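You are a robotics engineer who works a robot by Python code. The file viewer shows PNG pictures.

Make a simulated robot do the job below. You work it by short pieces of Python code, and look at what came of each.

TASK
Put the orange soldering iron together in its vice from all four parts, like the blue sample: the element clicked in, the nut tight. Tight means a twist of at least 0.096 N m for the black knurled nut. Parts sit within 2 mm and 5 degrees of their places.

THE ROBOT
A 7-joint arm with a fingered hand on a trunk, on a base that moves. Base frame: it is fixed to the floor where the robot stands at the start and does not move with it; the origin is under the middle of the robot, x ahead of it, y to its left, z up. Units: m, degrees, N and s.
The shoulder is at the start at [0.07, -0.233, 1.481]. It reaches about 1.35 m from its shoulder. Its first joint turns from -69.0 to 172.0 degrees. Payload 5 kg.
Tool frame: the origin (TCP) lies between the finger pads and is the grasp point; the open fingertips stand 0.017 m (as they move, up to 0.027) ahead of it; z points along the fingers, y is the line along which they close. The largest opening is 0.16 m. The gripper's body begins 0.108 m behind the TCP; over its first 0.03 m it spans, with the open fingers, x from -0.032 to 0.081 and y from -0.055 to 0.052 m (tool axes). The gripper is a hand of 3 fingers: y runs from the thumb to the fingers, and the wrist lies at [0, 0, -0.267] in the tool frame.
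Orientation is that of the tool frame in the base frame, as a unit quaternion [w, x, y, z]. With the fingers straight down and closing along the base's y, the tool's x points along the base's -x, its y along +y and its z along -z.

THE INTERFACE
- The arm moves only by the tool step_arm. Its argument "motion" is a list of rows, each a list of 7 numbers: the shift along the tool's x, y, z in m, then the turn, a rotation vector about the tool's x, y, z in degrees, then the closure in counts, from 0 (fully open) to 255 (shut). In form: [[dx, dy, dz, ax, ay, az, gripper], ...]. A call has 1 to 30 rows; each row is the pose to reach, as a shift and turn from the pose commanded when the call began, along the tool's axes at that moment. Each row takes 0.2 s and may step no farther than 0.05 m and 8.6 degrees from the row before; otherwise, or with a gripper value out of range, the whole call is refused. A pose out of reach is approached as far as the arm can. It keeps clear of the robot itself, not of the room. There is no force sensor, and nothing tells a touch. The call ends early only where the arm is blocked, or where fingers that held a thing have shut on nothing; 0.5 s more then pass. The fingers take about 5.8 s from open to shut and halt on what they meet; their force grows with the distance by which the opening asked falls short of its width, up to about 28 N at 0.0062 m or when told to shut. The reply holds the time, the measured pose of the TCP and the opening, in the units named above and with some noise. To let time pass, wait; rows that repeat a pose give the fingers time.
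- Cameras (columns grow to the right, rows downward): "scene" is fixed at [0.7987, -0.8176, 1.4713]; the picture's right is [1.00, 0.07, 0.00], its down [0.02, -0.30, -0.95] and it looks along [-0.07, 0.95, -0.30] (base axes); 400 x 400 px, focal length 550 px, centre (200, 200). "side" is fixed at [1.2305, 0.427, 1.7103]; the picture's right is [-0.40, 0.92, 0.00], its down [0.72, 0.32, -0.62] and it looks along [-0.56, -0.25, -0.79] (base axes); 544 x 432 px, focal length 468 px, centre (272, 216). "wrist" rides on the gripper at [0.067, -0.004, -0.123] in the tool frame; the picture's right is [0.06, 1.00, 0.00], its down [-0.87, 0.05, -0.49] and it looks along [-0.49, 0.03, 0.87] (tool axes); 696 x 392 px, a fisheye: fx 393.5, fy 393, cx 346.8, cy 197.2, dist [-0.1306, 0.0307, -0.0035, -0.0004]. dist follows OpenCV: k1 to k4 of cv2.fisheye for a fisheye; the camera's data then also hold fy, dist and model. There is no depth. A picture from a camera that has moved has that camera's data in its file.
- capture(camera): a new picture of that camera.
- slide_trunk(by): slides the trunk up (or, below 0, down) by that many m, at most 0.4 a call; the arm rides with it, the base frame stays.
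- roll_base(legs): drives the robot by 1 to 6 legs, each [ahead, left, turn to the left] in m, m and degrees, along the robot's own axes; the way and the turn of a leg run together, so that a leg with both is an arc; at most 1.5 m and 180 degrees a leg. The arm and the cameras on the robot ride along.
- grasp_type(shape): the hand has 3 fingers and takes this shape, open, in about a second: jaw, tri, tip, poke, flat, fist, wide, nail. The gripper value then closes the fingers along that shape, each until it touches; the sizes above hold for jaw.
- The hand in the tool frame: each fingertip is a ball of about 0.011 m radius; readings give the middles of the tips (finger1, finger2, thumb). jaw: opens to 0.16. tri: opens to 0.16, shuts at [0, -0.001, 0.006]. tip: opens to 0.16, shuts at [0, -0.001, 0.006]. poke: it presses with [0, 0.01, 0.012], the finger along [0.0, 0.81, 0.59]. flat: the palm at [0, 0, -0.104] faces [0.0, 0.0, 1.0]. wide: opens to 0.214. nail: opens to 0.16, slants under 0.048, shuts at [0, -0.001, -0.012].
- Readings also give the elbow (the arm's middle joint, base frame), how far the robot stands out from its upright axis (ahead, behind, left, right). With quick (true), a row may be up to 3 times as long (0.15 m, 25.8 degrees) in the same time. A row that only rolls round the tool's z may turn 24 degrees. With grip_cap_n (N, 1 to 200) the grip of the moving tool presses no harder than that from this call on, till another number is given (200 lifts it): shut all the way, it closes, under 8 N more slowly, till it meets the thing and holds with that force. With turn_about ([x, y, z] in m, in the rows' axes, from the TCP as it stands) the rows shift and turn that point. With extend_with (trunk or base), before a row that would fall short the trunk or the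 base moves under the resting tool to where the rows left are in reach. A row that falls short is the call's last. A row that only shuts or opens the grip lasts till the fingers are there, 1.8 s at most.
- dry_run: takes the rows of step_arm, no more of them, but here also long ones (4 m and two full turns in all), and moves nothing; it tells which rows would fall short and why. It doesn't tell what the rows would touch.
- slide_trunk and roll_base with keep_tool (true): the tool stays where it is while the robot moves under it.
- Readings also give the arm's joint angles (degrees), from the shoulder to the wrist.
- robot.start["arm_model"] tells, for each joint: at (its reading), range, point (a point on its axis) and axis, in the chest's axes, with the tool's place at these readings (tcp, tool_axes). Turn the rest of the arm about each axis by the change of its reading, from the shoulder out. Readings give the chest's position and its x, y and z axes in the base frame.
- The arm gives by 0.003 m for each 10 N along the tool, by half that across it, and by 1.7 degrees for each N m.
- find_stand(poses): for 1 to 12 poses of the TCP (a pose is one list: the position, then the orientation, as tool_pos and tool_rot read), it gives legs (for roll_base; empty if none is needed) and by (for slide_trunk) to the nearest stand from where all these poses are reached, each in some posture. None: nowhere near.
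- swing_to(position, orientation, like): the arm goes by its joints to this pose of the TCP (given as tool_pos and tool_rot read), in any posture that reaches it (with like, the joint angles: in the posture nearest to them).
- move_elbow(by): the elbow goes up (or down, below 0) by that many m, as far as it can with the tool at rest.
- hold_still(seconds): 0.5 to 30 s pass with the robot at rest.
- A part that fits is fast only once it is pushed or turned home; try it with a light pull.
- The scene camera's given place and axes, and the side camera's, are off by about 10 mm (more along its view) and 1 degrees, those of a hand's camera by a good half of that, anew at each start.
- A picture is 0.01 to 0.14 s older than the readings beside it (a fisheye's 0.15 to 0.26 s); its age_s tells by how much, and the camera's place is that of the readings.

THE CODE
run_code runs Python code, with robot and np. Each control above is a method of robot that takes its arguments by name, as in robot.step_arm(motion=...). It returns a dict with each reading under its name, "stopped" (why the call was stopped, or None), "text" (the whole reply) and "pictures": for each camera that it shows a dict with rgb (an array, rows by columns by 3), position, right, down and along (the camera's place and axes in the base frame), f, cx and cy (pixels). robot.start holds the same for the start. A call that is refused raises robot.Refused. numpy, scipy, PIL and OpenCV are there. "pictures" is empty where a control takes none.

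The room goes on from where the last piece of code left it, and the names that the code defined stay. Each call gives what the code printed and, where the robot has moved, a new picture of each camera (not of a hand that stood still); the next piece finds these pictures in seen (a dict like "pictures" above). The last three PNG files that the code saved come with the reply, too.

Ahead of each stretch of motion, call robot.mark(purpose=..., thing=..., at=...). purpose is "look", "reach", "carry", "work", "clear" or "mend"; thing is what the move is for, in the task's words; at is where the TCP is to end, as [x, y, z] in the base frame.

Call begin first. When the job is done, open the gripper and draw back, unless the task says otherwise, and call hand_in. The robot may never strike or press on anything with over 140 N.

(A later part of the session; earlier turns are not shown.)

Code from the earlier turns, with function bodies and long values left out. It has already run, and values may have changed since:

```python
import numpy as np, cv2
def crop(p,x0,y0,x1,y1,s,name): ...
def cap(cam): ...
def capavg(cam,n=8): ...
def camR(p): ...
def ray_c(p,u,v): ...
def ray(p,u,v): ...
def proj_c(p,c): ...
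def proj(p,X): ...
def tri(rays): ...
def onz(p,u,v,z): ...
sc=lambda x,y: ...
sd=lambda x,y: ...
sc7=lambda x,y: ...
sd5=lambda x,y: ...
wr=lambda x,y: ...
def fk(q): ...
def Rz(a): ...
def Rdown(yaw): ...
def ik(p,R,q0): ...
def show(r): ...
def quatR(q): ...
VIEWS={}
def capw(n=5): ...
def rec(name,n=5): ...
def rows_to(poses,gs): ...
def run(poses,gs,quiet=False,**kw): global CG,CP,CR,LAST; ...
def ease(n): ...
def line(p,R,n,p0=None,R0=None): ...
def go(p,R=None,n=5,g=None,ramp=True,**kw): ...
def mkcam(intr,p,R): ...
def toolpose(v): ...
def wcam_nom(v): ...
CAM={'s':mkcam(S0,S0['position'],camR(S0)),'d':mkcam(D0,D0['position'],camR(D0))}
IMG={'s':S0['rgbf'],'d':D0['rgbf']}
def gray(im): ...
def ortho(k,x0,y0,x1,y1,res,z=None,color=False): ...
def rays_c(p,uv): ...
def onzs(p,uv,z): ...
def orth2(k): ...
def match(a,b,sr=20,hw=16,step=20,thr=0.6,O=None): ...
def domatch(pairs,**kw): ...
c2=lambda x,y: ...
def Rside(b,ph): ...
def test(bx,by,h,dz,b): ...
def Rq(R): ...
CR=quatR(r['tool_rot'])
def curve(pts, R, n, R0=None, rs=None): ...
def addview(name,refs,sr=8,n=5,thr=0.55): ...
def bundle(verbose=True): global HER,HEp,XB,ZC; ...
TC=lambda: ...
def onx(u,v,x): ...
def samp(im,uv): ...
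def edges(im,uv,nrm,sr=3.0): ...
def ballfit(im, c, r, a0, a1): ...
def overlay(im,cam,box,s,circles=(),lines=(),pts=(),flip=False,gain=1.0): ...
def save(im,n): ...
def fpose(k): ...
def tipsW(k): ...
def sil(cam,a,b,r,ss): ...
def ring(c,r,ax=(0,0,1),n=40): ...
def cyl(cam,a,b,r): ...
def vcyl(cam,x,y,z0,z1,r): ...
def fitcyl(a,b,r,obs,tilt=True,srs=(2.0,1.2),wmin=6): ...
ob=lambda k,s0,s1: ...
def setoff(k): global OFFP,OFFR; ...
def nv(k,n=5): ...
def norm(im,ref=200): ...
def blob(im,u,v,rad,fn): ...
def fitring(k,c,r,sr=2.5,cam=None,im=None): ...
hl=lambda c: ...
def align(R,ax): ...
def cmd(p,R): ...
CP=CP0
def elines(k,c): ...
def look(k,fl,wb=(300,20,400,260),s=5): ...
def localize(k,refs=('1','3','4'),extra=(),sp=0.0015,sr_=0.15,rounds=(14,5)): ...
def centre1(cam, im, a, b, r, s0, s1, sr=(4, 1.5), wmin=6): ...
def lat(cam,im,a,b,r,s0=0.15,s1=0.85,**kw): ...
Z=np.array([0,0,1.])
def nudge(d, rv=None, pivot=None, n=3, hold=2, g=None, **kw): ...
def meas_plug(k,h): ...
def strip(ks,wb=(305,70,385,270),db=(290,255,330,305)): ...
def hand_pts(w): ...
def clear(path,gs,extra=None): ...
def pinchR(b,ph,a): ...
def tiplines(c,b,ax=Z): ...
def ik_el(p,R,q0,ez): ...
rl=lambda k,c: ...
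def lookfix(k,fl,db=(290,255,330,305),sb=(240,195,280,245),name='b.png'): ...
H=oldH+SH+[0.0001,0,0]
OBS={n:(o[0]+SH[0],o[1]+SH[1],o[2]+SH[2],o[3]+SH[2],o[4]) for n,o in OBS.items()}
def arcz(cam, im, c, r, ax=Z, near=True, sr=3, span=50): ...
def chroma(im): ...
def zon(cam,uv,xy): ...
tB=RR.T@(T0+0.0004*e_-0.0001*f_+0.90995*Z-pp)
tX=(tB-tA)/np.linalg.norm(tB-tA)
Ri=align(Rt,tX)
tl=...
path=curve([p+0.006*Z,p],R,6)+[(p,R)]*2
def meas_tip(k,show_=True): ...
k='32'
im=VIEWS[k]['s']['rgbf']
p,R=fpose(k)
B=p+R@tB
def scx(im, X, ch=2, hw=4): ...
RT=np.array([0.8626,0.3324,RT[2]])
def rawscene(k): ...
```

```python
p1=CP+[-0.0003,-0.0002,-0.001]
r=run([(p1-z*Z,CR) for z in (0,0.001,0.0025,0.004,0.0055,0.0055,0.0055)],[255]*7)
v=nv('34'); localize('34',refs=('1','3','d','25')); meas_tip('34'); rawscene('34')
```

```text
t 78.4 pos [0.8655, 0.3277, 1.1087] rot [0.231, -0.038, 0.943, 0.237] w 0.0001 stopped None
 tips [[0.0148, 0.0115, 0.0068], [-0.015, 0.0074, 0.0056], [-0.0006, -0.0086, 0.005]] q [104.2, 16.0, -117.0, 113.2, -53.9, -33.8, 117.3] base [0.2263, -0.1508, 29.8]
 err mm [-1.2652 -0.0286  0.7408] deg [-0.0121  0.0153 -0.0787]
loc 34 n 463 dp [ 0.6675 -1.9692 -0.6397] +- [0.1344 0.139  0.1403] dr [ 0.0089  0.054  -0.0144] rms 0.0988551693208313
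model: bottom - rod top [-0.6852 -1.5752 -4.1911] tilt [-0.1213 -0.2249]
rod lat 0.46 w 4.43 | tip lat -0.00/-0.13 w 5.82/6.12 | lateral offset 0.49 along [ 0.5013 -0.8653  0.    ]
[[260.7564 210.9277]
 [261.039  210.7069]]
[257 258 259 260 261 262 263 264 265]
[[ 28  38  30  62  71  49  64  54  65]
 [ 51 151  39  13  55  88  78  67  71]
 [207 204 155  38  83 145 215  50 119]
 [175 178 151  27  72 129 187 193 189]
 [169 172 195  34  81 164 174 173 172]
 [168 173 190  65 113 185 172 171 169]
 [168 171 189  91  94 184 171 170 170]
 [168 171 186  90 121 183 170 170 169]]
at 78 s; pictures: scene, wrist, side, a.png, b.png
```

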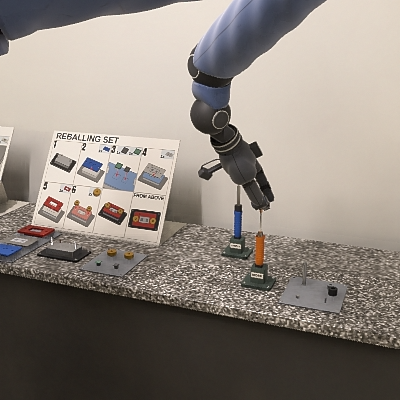

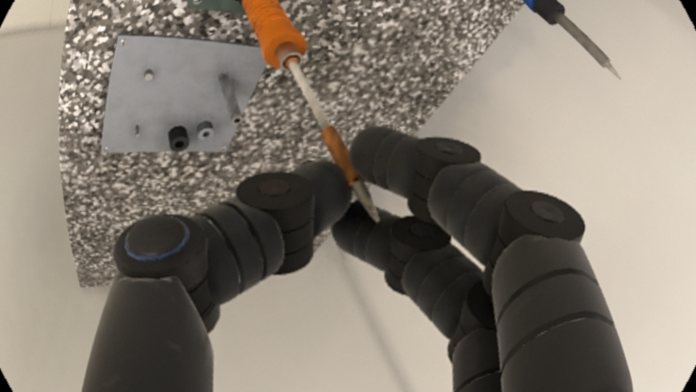

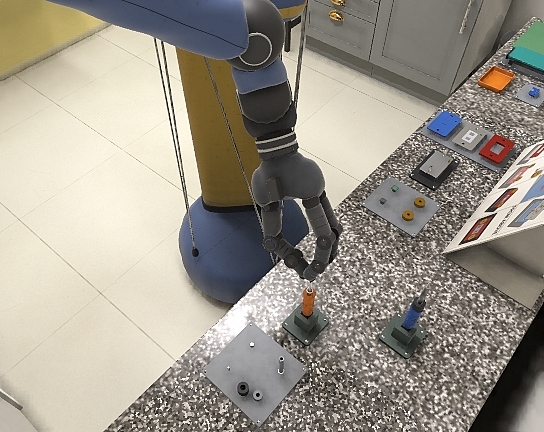

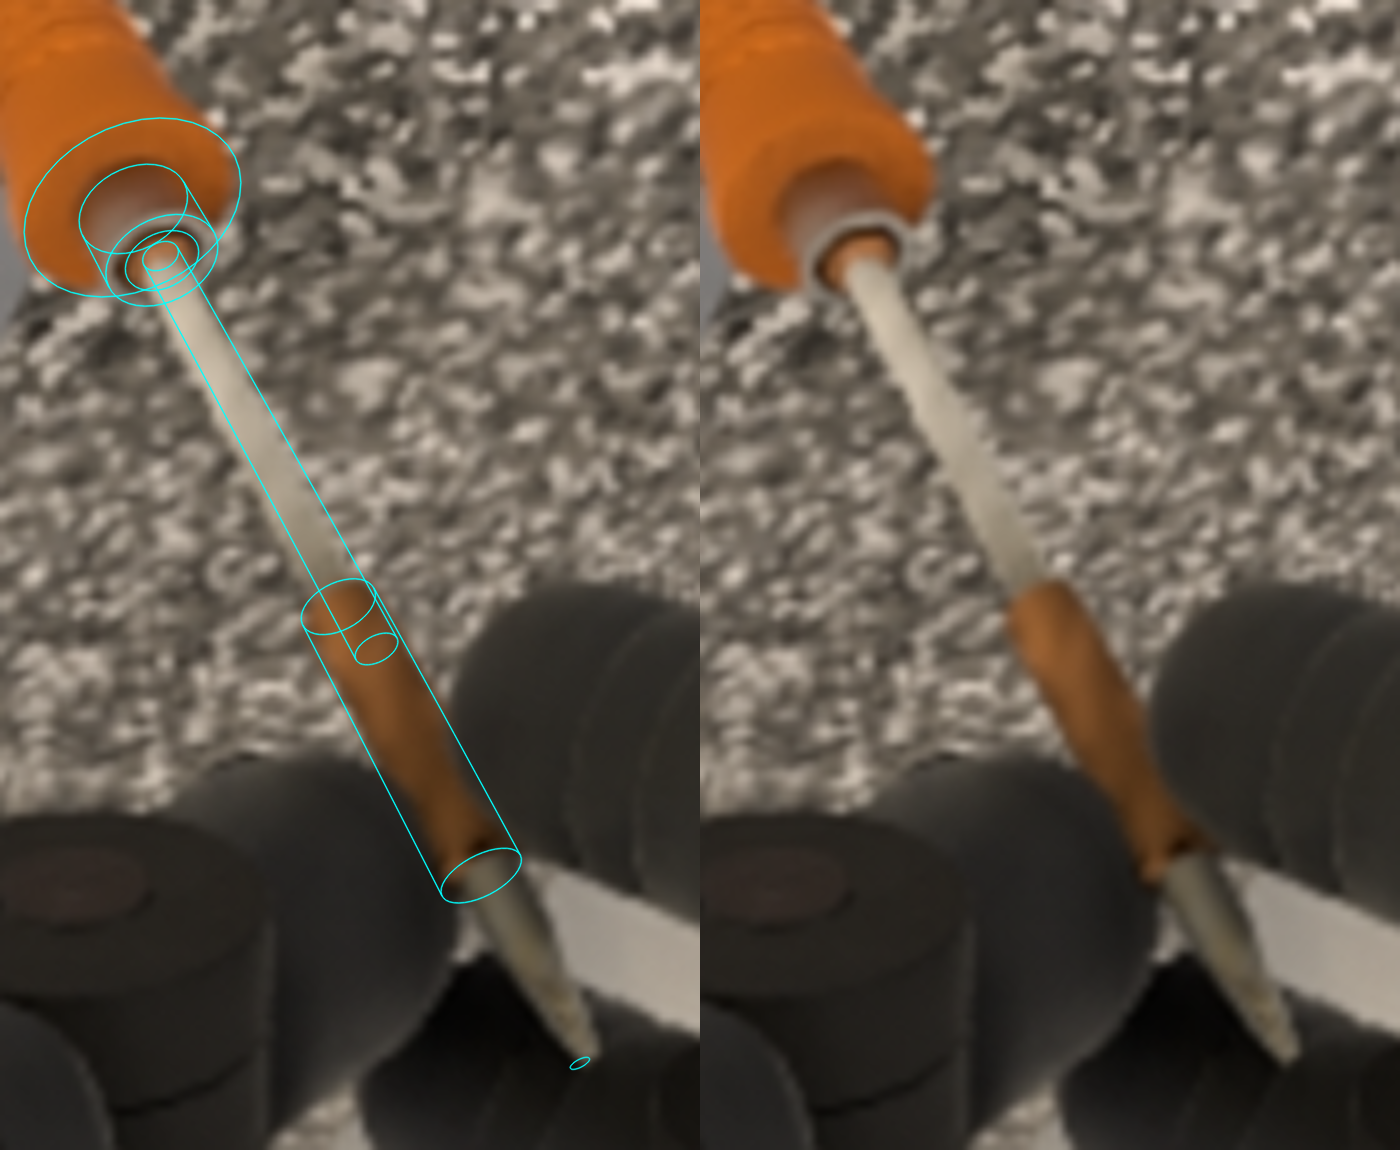

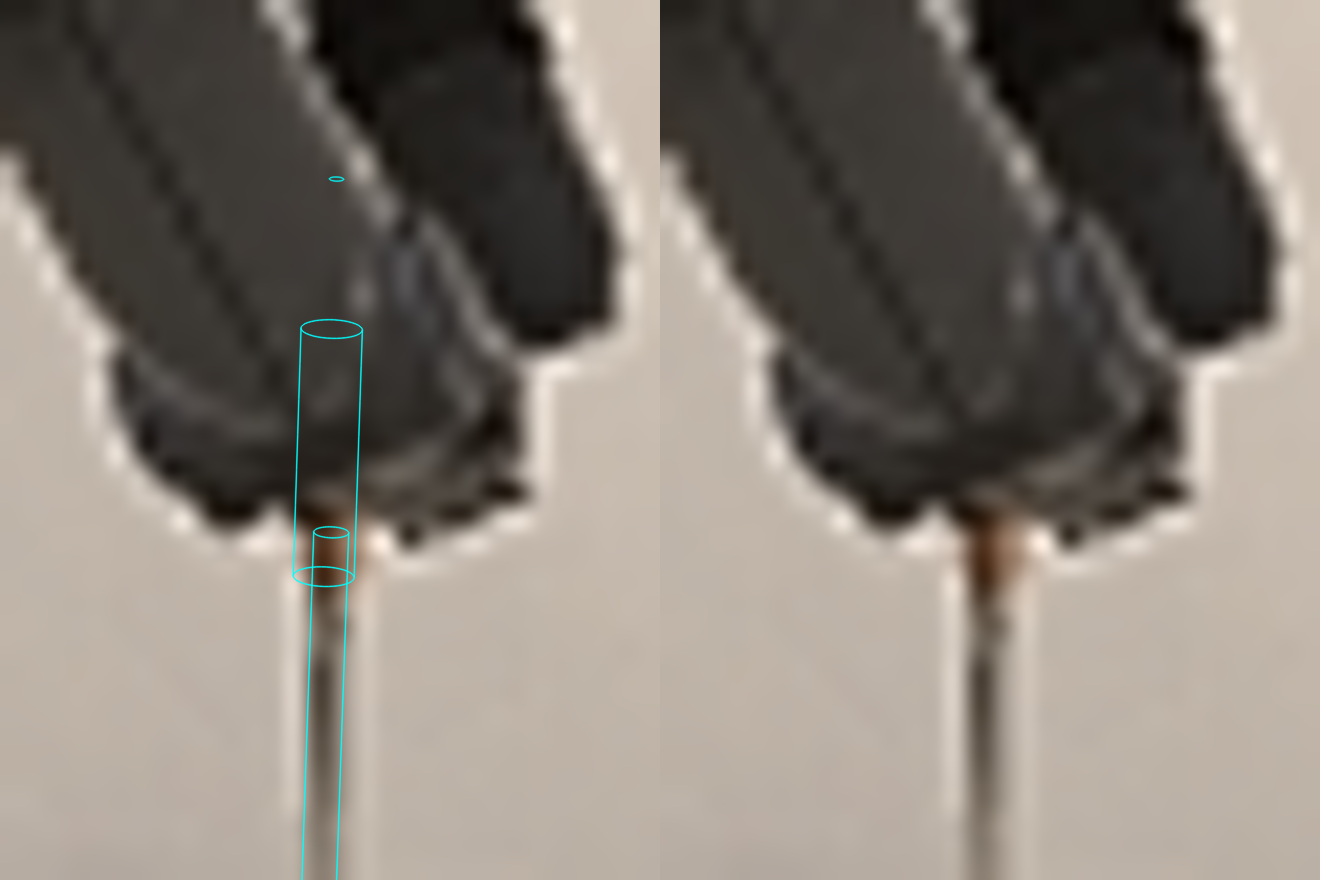

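```python
r=nudge([0.0002,0.0011,-0.017],n=6,hold=1)
v=nv('35'); localize('35',refs=('1','3','d','25')); meas_tip('35')
# the sample's heights, for comparison
for k in ('32','33','34','35'): print(k,proj(CAM[k],np.array([0.8125,0.503,1.10])))
save(np.hstack([overlay(IMG['35'],CAM['35'],(540,10,660,110),6),overlay(IMG['18'],CAM['18'],(540,100,620,200),6)]),'c.png')
```

```text
t 79.9 pos [0.8659, 0.3276, 1.0924] rot [0.231, -0.038, 0.943, 0.237] w 0.0001 stopped None
 tips [[0.0148, 0.0115, 0.0068], [-0.015, 0.0074, 0.0056], [-0.0006, -0.0086, 0.005]] q [102.7, 15.7, -117.4, 112.5, -53.2, -35.0, 116.5] base [0.2263, -0.1508, 29.8]
 err mm [-1.0652 -1.2286  1.4408] deg [-0.0121  0.0153 -0.0787]
loc 35 n 415 dp [-0.5082 -0.4034 -0.1385] +- [0.1226 0.1257 0.1337] dr [0.002  0.0482 0.0032] rms 0.0948663888831777
model: bottom - rod top [ -1.4596  -0.1141 -19.9909] tilt [-0.127  -0.2181]
rod lat -0.30 w 5.81 | tip lat 0.09/0.27 w 5.82/6.64 | lateral offset -0.14 along [ 0.494  -0.8695  0.    ]
32 [604.8882  61.458 ]
33 [609.819   67.0409]
34 [616.9701  75.0782]
35 [631.5774  94.7338]
at 80 s; pictures: scene, wrist, side, a.png, b.png, c.png
```

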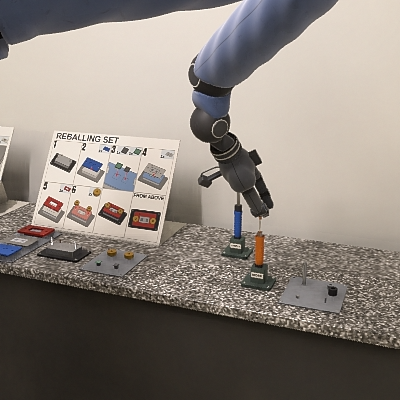

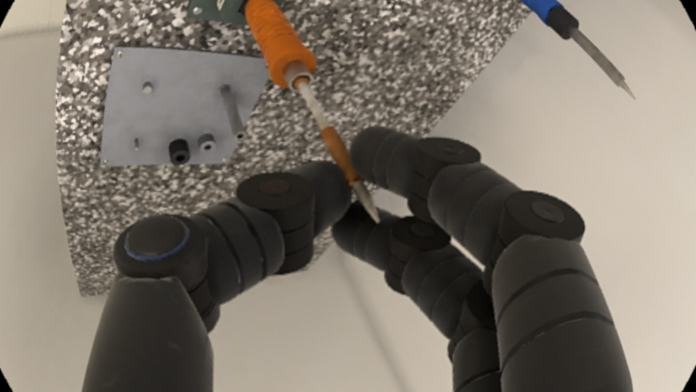

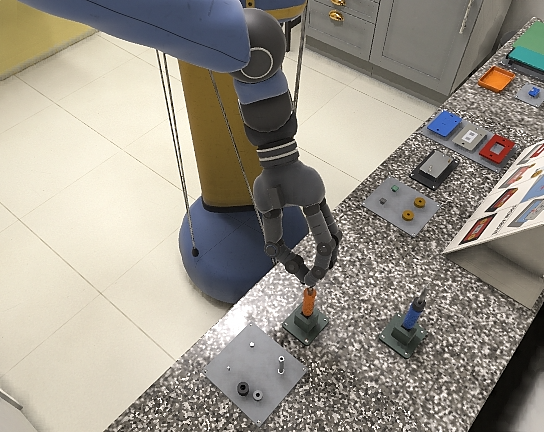

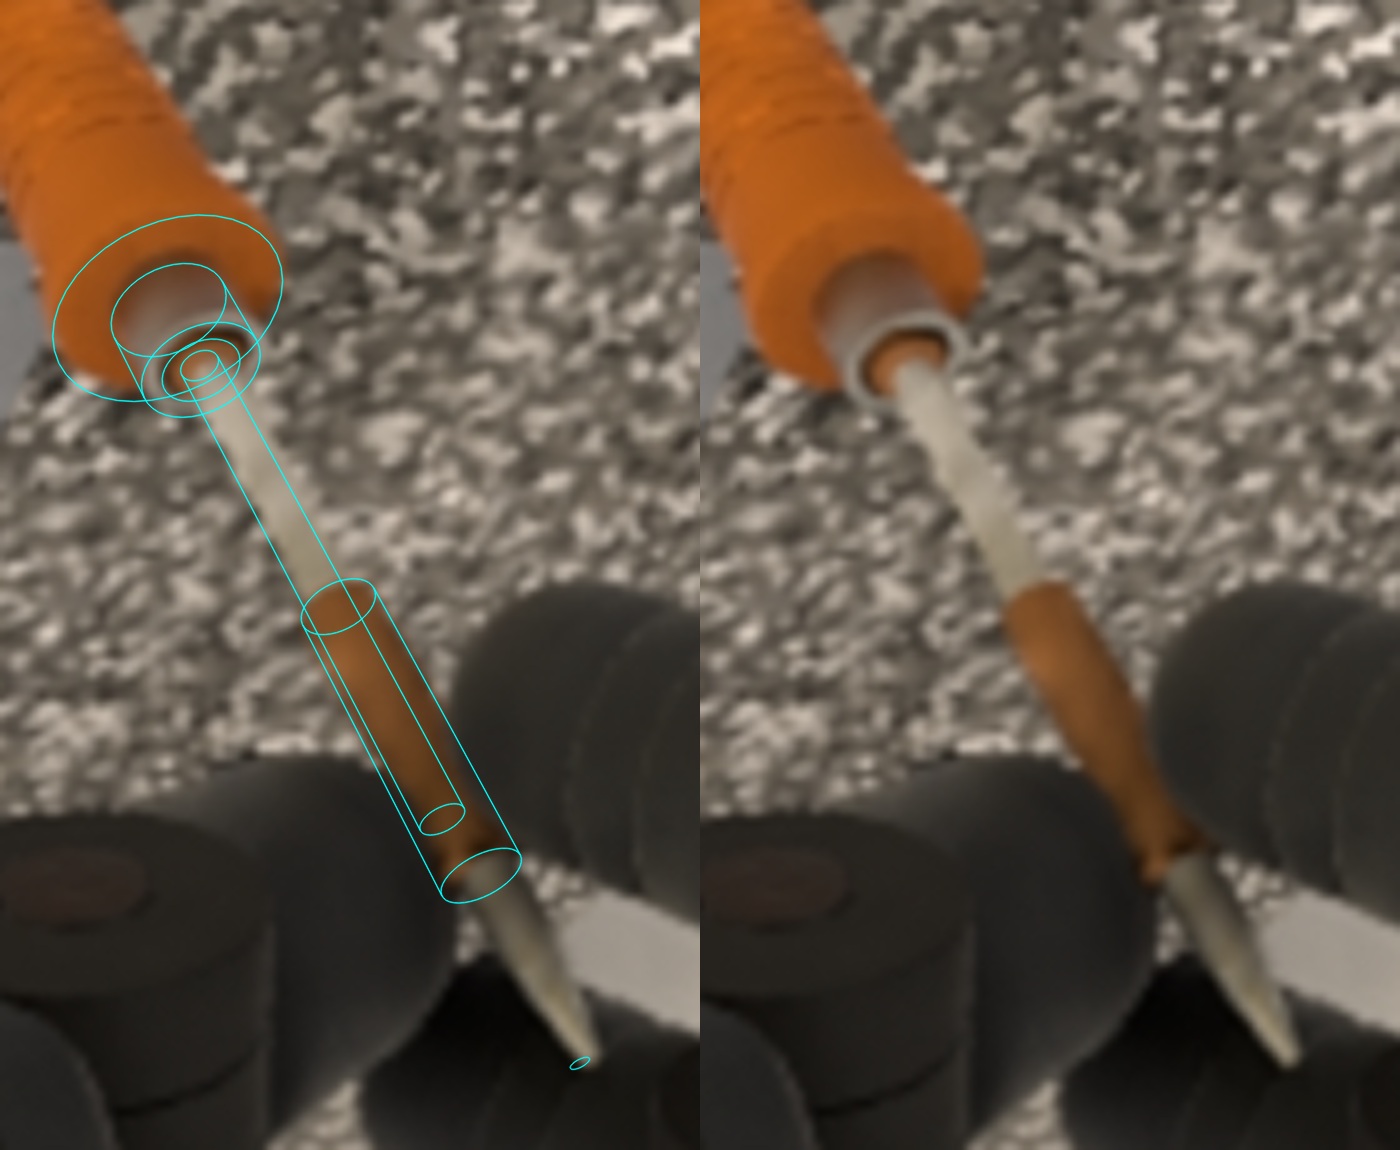

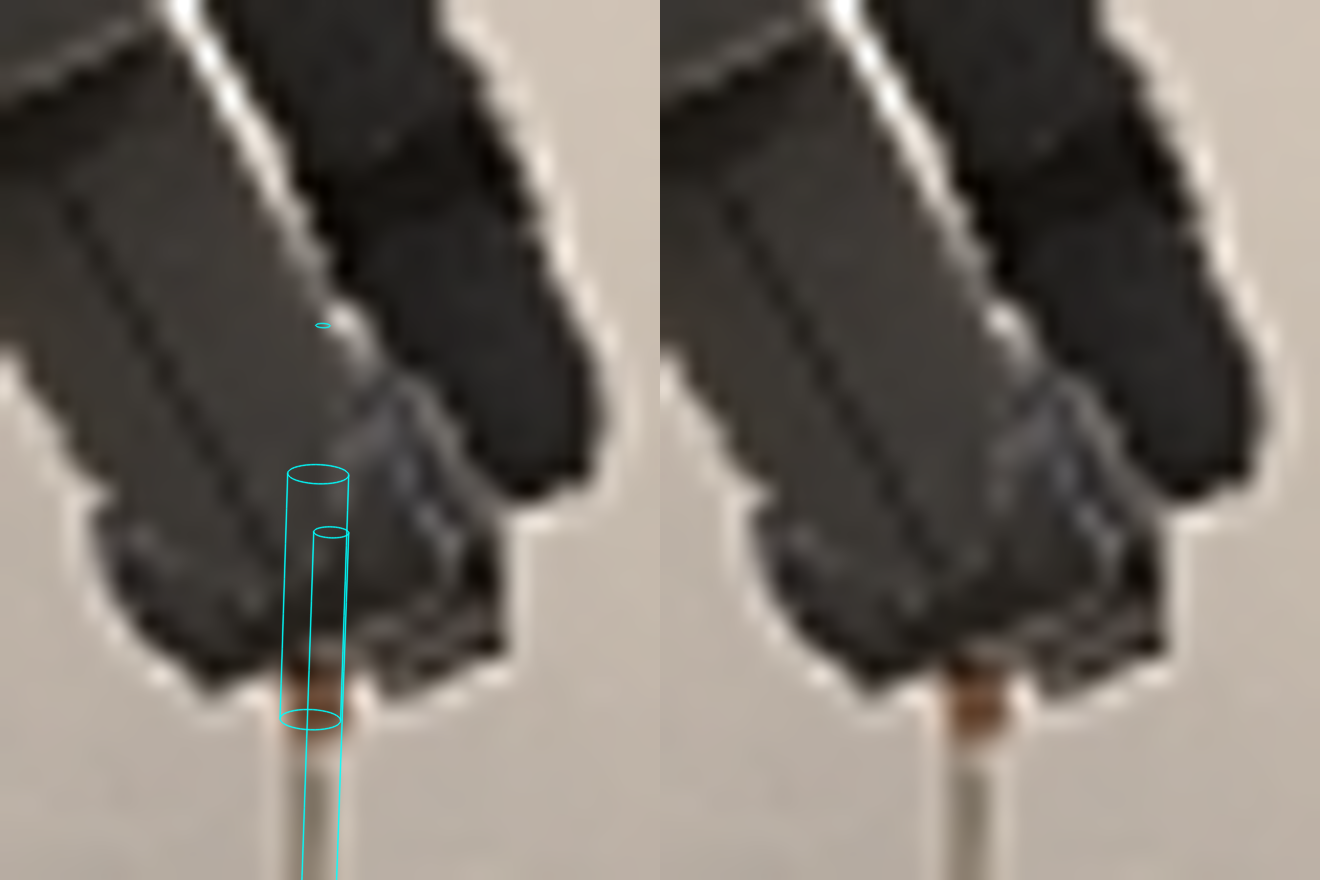

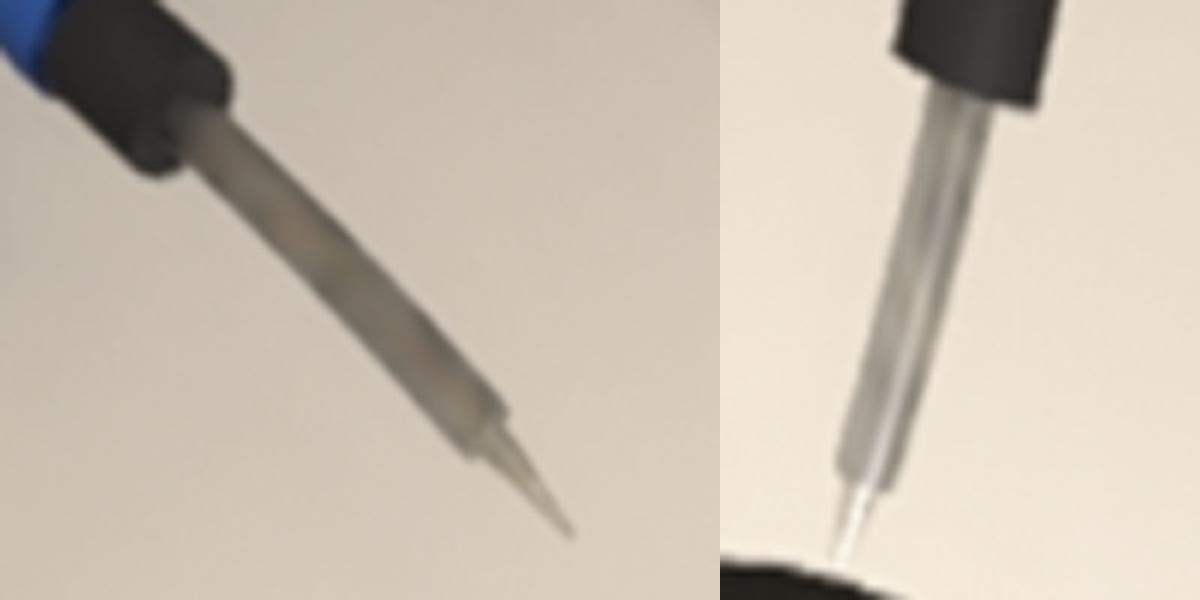

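```python
SA=tri([ray(CAM['35'],540+574/6,10+539/6),ray(CAM['s'],222+199/12,175+75/12),ray(CAM['4'],590+213/8,170+858/8)]); print('sample apex',SA)
ST=tri([ray(CAM['35'],540+489/6,10+434/6),ray(CAM['s'],222+199/12,175+133/12),ray(CAM['4'],590+238/8,170+765/8)]); print('sample sleeve top',ST)
print('sample nut top',zon(CAM['35'],(540+188/6,10+127/6),ST[0]))
p1=CP+[0.0008,0.0002,-0.0035]
r=run(line(p1,CR,3),[255]*3)
robot.mark(purpose='clear',thing='tip',at=[float(x) for x in p1])
r=run([(p1,CR)]*2,[224]*2)
v=nv('36'); localize('36',refs=('1','3','d','25'))
k='36'; c=CAM[k]
def tl2(k,c): 
    B=np.r_[RT[:2],SA[0][2]-0.0419]; return cyl(c,B,B+0.0262*Z,0.00305)+[ring(B+0.0419*Z,0.0007)]
save(np.hstack([overlay(IMG[k],c,(270,40,410,240),5,lines=tl2(k,c)+hl(c)),overlay(IMG[k],c,(270,40,410,240),5)]),'a.png')
```

```text
sample apex (array([0.813 , 0.5066, 1.1023]), [0.0011, 0.0008, 0.0004])
sample sleeve top (array([0.8129, 0.5051, 1.0893]), [0.0, 0.0001, 0.0001])
sample nut top [0.8136 0.5049 1.0402]
t 80.7 pos [0.8674, 0.3275, 1.087] rot [0.231, -0.038, 0.943, 0.235] w 0.0001 stopped None
 tips [[0.0148, 0.0115, 0.0068], [-0.015, 0.0074, 0.0056], [0.0001, -0.0084, 0.0054]] q [102.9, 15.6, -118.0, 112.4, -52.5, -35.0, 116.4] base [0.2263, -0.1508, 29.8]
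 err mm [-0.3652 -1.5286 -0.4592] deg [-0.2283  0.0064 -0.1317]
t 82.3 pos [0.8673, 0.3275, 1.0869] rot [0.23, -0.038, 0.943, 0.236] w 0.0181 stopped None
 tips [[0.0158, 0.0212, 0.0057], [-0.0153, 0.0201, 0.0082], [0.0004, -0.0214, 0.0047]] q [102.9, 15.6, -118.0, 112.4, -52.5, -35.0, 116.4] base [0.2263, -0.1508, 29.8]
 err mm [-0.4652 -1.5286 -0.5592] deg [-0.1246  0.1189 -0.078 ]
loc 36 n 461 dp [-0.5505  0.046   0.5071] +- [0.0931 0.1127 0.1029] dr [ 0.1314 -0.0711  0.0039] rms 0.11927376290980135
at 82 s; pictures: scene, wrist, side, a.png
```

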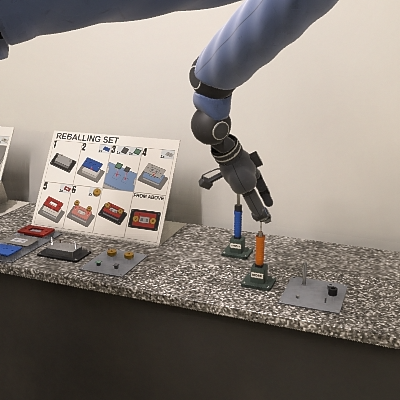

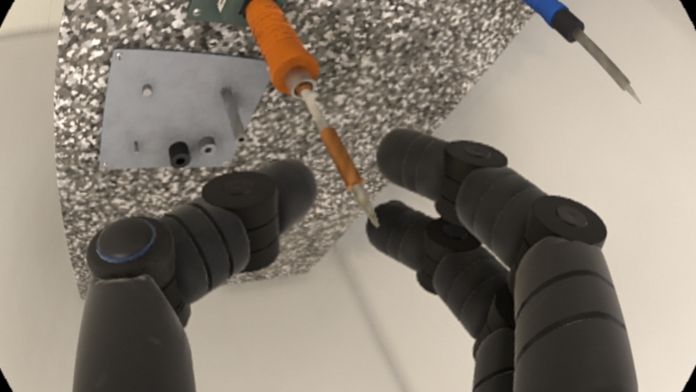

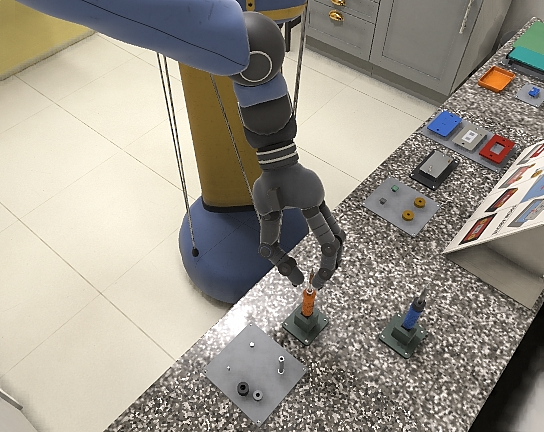

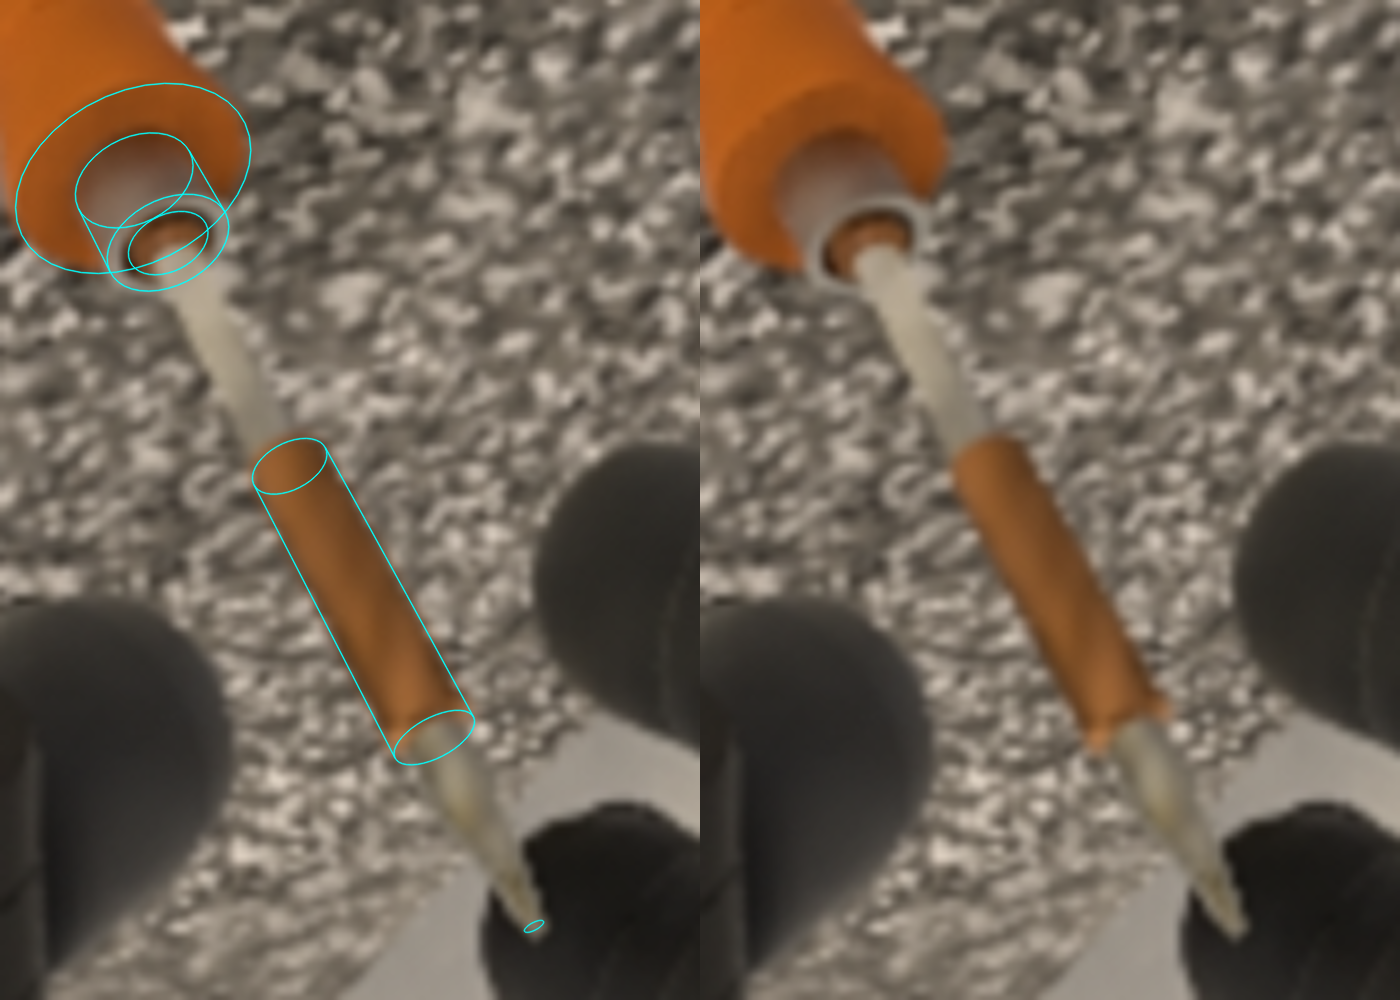

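```python
SL=fitcyl([0.9658,0.3267,0.912],[0.9658,0.3267,0.963],0.0044,[ob(k,0.2,0.95) for k in ('4','25','28','29','30')],tilt=False,srs=(2,1))
SLV=np.r_[SL[0][:2],0.909]
OBS['rod']=(RT[0],RT[1],1.03,1.092,0.0031); OBS['apex']=(RT[0],RT[1],1.09,1.103,0.001)
Rs=pinchR(58,55,[15.4,23.5,1.6]); PS=np.array([0.0076,0.0015,0.0055])
psl=np.r_[SLV[:2],0.959]-Rs@PS
setoff('36'); OFFT=CR.T@OFFP
p,R=cmd(psl+0.016*Z,Rs)
pre=[(CP+z*Z,CR) for z in (0.008,0.02,0.034)]
CP0=CP; CP=pre[-1][0]
path=pre+curve([CP+[0.01,-0.005,0.04],[0.97,0.28,1.15],p+[0,-0.005,0.08],p],R,15,rs=lambda s:min(1,s*1.5))+[(p,R)]; CP=CP0
o=clear(path,[224]*len(path)); print(np.round(np.array(o['rod'])*1000),np.round(np.array(o['apex'])*1000))
clear([cmd(psl,Rs)],[224])
print(robot.dry_run(motion=rows_to(path,[224]*len(path)))['text'])
k='28'; save(overlay(IMG[k],CAM[k],(490,40,620,180),7,lines=vcyl(CAM[k],*SLV[:2],0.9105,0.9645,0.0044)+vcyl(CAM[k],*SLV[:2],0.909,0.9105,0.0055)),'a.png')
```

```text
fit [0.9656 0.3259 0.912 ] [0.9656 0.3259 0.963 ] D 8.75 [(23, 0.05), (25, -0.12), (21, -0.02), (20, -0.06), (20, -0.14), (23, 0.09), (20, -0.0), (23, -0.05), (17, -0.0), (23, 0.1)]
off [ 0.1607  0.8651 -0.3077] [-0.0068 -0.0479  0.0741]
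{'handle': (31, 17), 'rod': (5, 0), 'vice': (59, 17), 'sample': (130, 0), 'sleeve': (8, 17), 'nut': (49, 17), 'holder': (49, 17), 'peg': (68, 17), 'apex': (7, 0), 'mat': (49, 17)}
[ 5.  8. 14. 20. 28. 32. 36. 39. 43. 47. 49. 47. 45. 40. 39. 39. 39. 38. 38.] [ 7.  7. 11. 15. 19. 22. 26. 31. 37. 44. 44. 45. 43. 40. 41. 42. 45. 45. 45.]
{'handle': (30, 0), 'rod': (38, 0), 'vice': (51, 0), 'sample': (178, 0), 'sleeve': (4, 0), 'nut': (38, 0), 'holder': (36, 0), 'peg': (54, 0), 'apex': (45, 0), 'mat': (33, 0)}
every row is in reach
fingertips at the last pose, as now bent (base frame): [[0.949, 0.34, 0.978], [0.975, 0.349, 0.991], [0.982, 0.311, 0.971]]
at 82 s; pictures: scene, wrist, side, a.png
```

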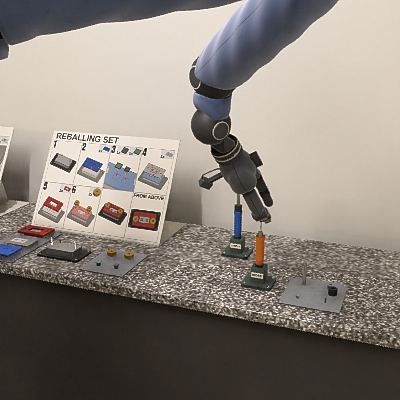

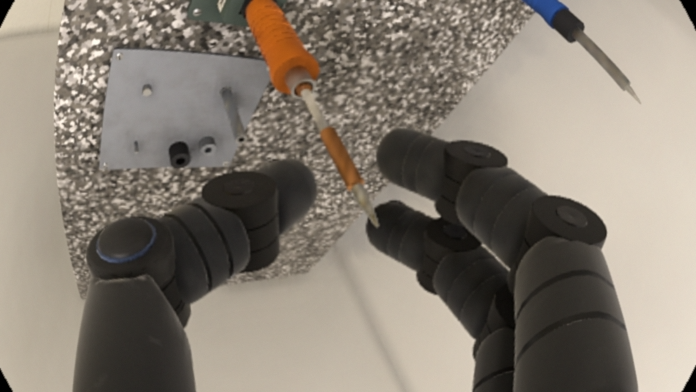

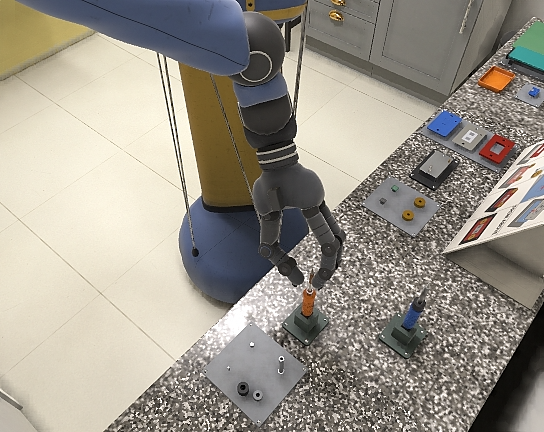

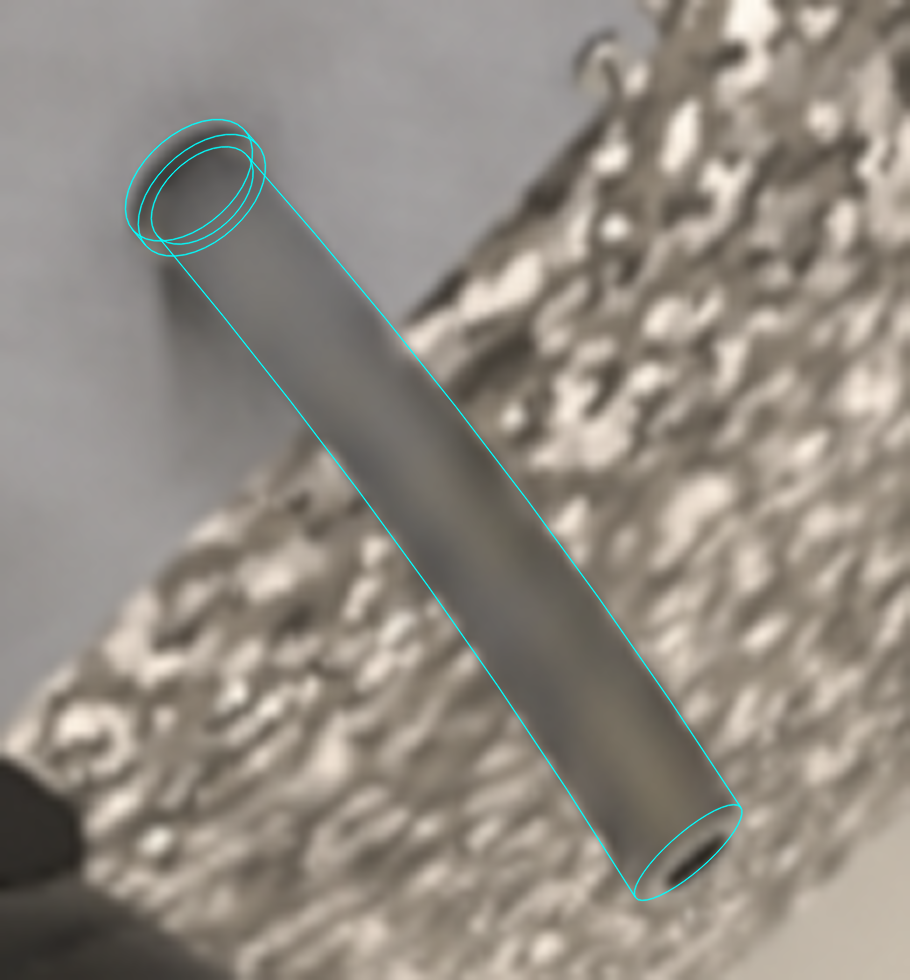

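```python
robot.mark(purpose='reach',thing='sleeve',at=[float(x) for x in psl])
r=run(path,[224]*len(path)); v=nv('37'); localize('37',refs=('1','3','d','25')); setoff('37'); OFFT=CR.T@OFFP
k='37'; pp,RR=fpose(k); e=(pp+RR@PS-SLV)*1000; print('pinch centre - sleeve foot',e); print(lat(CAM[k],IMG[k],SLV+0.003*Z,SLV+0.05*Z,0.0044))
if not r['stopped'] and np.abs(e[:2]).max()<4:
    p,R=cmd(psl,Rs); r=run(line(p,R,5)+[(p,R)],[224]*6); v=nv('38'); localize('38',refs=('1','3','d','25'))
    k='38'; pp,RR=fpose(k); print('pinch centre - sleeve foot',(pp+RR@PS-SLV)*1000); print(lat(CAM[k],IMG[k],SLV+0.003*Z,SLV+0.05*Z,0.0044))
def sll(c,B,ax=Z): return cyl(c,B+0.0015*ax,B+0.056*ax,0.0044)+cyl(c,B,B+0.0015*ax,0.0053)
save(overlay(IMG[k],CAM[k],(250,30,450,250),6,tipsW(k),lines=sll(CAM[k],SLV),pts=[pp+RR@PS],gain=1.2),'a.png')
```

```text
t 86.6 pos [0.9721, 0.3253, 0.9823] rot [0.191, -0.215, 0.929, 0.233] w 0.0182 stopped None
 tips [[0.0158, 0.0212, 0.0057], [-0.0153, 0.0201, 0.0082], [0.0004, -0.0214, 0.0047]] q [95.6, 22.9, -123.3, 98.4, -30.5, -21.4, 72.6] base [0.2263, -0.1508, 29.8]
 err mm [0.9919 0.2819 0.2599] deg [-0.1149 -0.0544  0.1508]
loc 37 n 545 dp [-0.7147 -1.1623  0.9446] +- [0.041  0.0467 0.0371] dr [0.1147 0.0273 0.001 ] rms 0.14976567975370744
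off [-0.855  -0.022  -1.5109] [ 0.0002  0.0273 -0.1518]
pinch centre - sleeve foot [ 0.7229  0.8391 67.1233]
(np.float64(-7.728488779961281e-05), array([ 0.7359, -0.6771,  0.    ]), np.float64(0.008804305821286778))
t 87.8 pos [0.9708, 0.3236, 0.9659] rot [0.191, -0.21, 0.93, 0.233] w 0.0182 stopped None
 tips [[0.0158, 0.0212, 0.0057], [-0.0153, 0.0201, 0.0082], [0.0004, -0.0214, 0.0047]] q [94.1, 22.8, -123.3, 97.7, -29.8, -22.3, 72.2] base [0.2263, -0.1508, 29.8]
 err mm [ 0.413  -0.5571  0.9901] deg [-0.0393  0.0264 -0.1801]
loc 38 n 499 dp [-0.8025 -0.2312  1.5606] +- [0.0404 0.0483 0.0356] dr [ 0.0568 -0.0016  0.0228] rms 0.14059832173401524
pinch centre - sleeve foot [-0.6563  0.1208 51.3518]
(np.float64(-1.8465597611648482e-07), array([ 0.7271, -0.6865,  0.    ]), np.float64(0.008896009025690118))
at 88 s; pictures: scene, wrist, side, a.png
```

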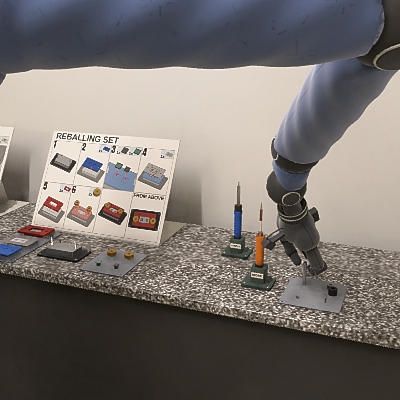

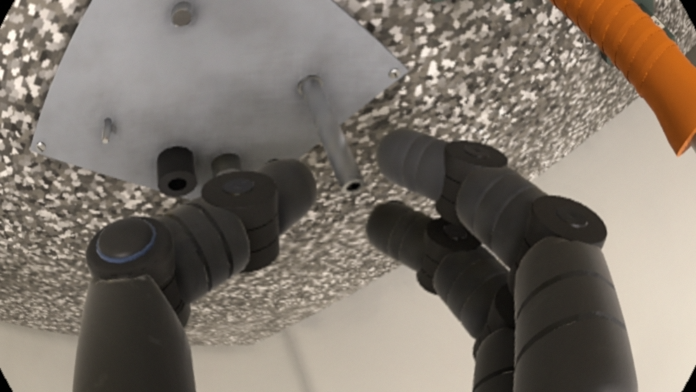

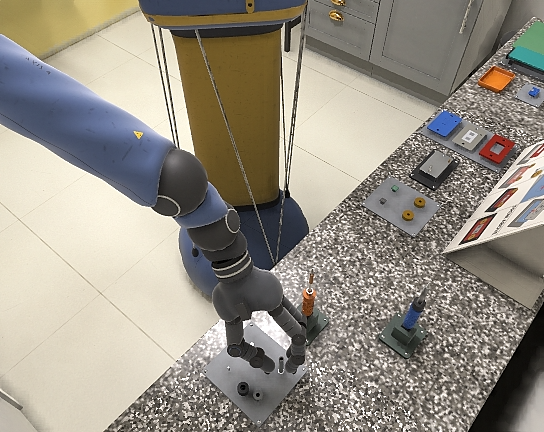

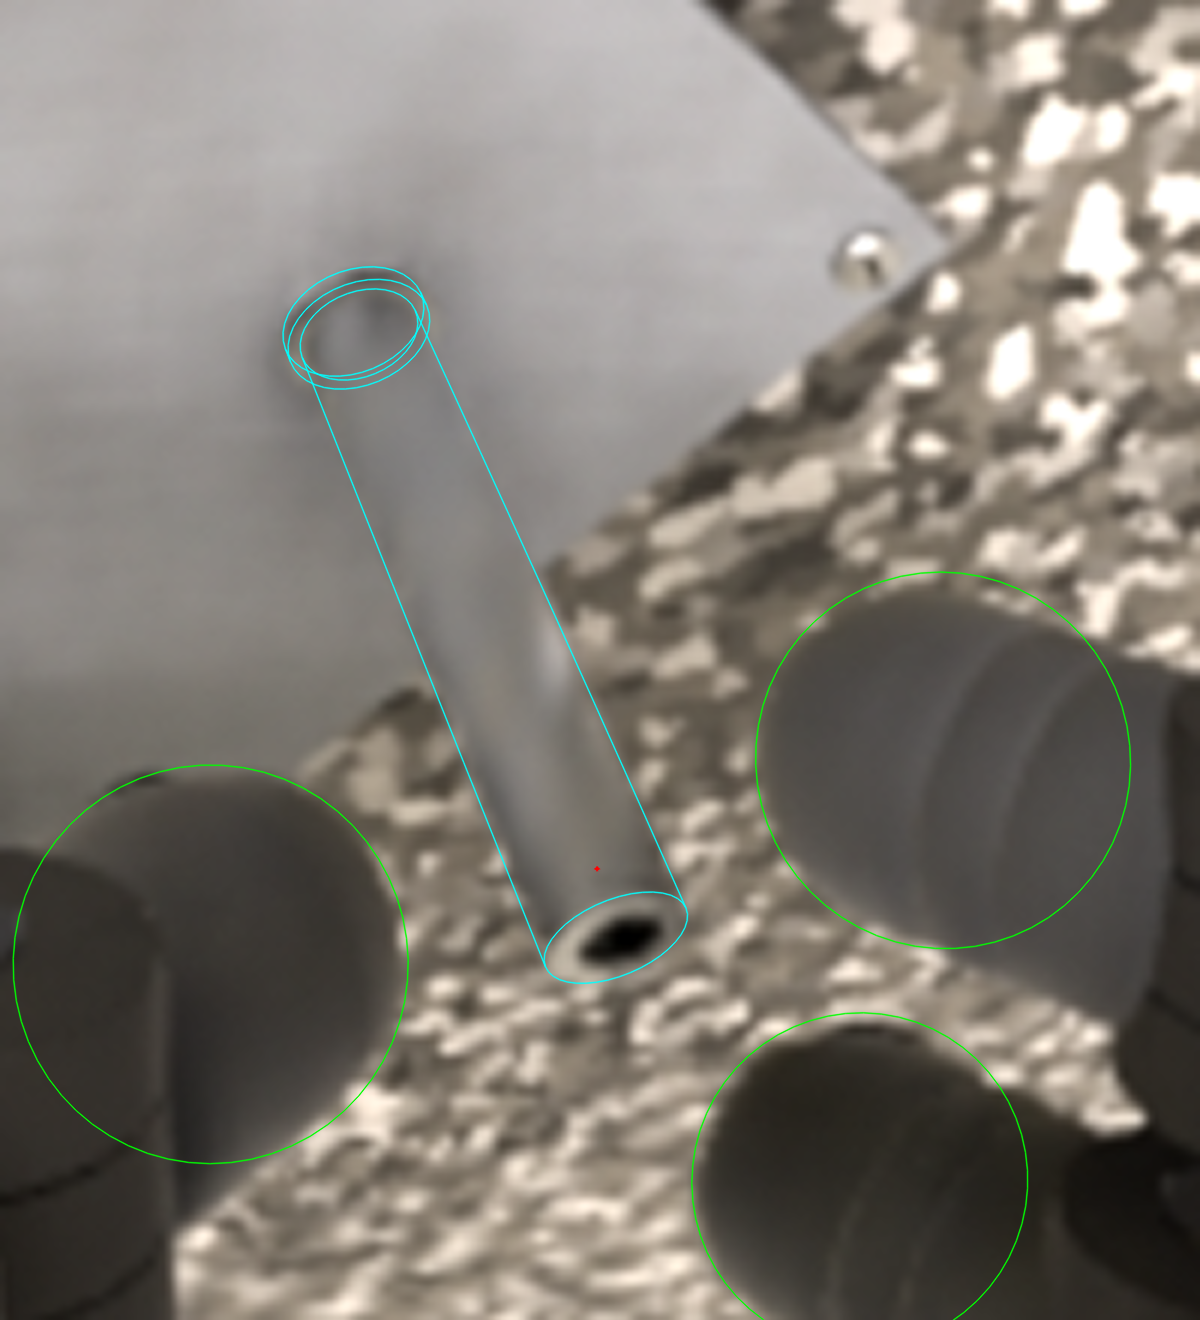

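```python
pt=CP+[0.0007,0,-0.003]
r=run(line(pt,CR,2)+[(pt,CR)]*3,[224,224,255,255,255],grip_cap_n=3)
v=nv('39'); localize('39',refs=('1','3','d','25'))
k='39'; pp,RR=fpose(k); print('pinch centre - sleeve foot',(pp+RR@PS-SLV)*1000)
save(np.hstack([overlay(IMG[k],CAM[k],(280,60,400,230),6,tipsW(k),lines=sll(CAM[k],SLV),gain=1.3),overlay(IMG[k],CAM[k],(280,60,400,230),6,gain=1.3)]),'a.png')
```

```text
t 89.7 pos [0.9709, 0.3244, 0.9614] rot [0.191, -0.21, 0.93, 0.233] w 0.0 stopped None
 tips [[0.0146, 0.0126, 0.0071], [-0.0149, 0.0067, 0.0056], [0.0005, -0.0103, 0.0054]] q [93.8, 22.8, -123.3, 97.5, -29.6, -22.4, 71.9] base [0.2263, -0.1508, 29.8]
 err mm [-0.187   0.2429 -0.5099] deg [-0.0393  0.0264 -0.1801]
loc 39 n 454 dp [-0.6108 -1.4696  0.6921] +- [0.0412 0.0508 0.035 ] dr [ 0.0541 -0.0004  0.0328] rms 0.14749622680829277
pinch centre - sleeve foot [-0.3652 -0.3188 45.9832]
at 90 s; pictures: scene, wrist, side, a.png
```

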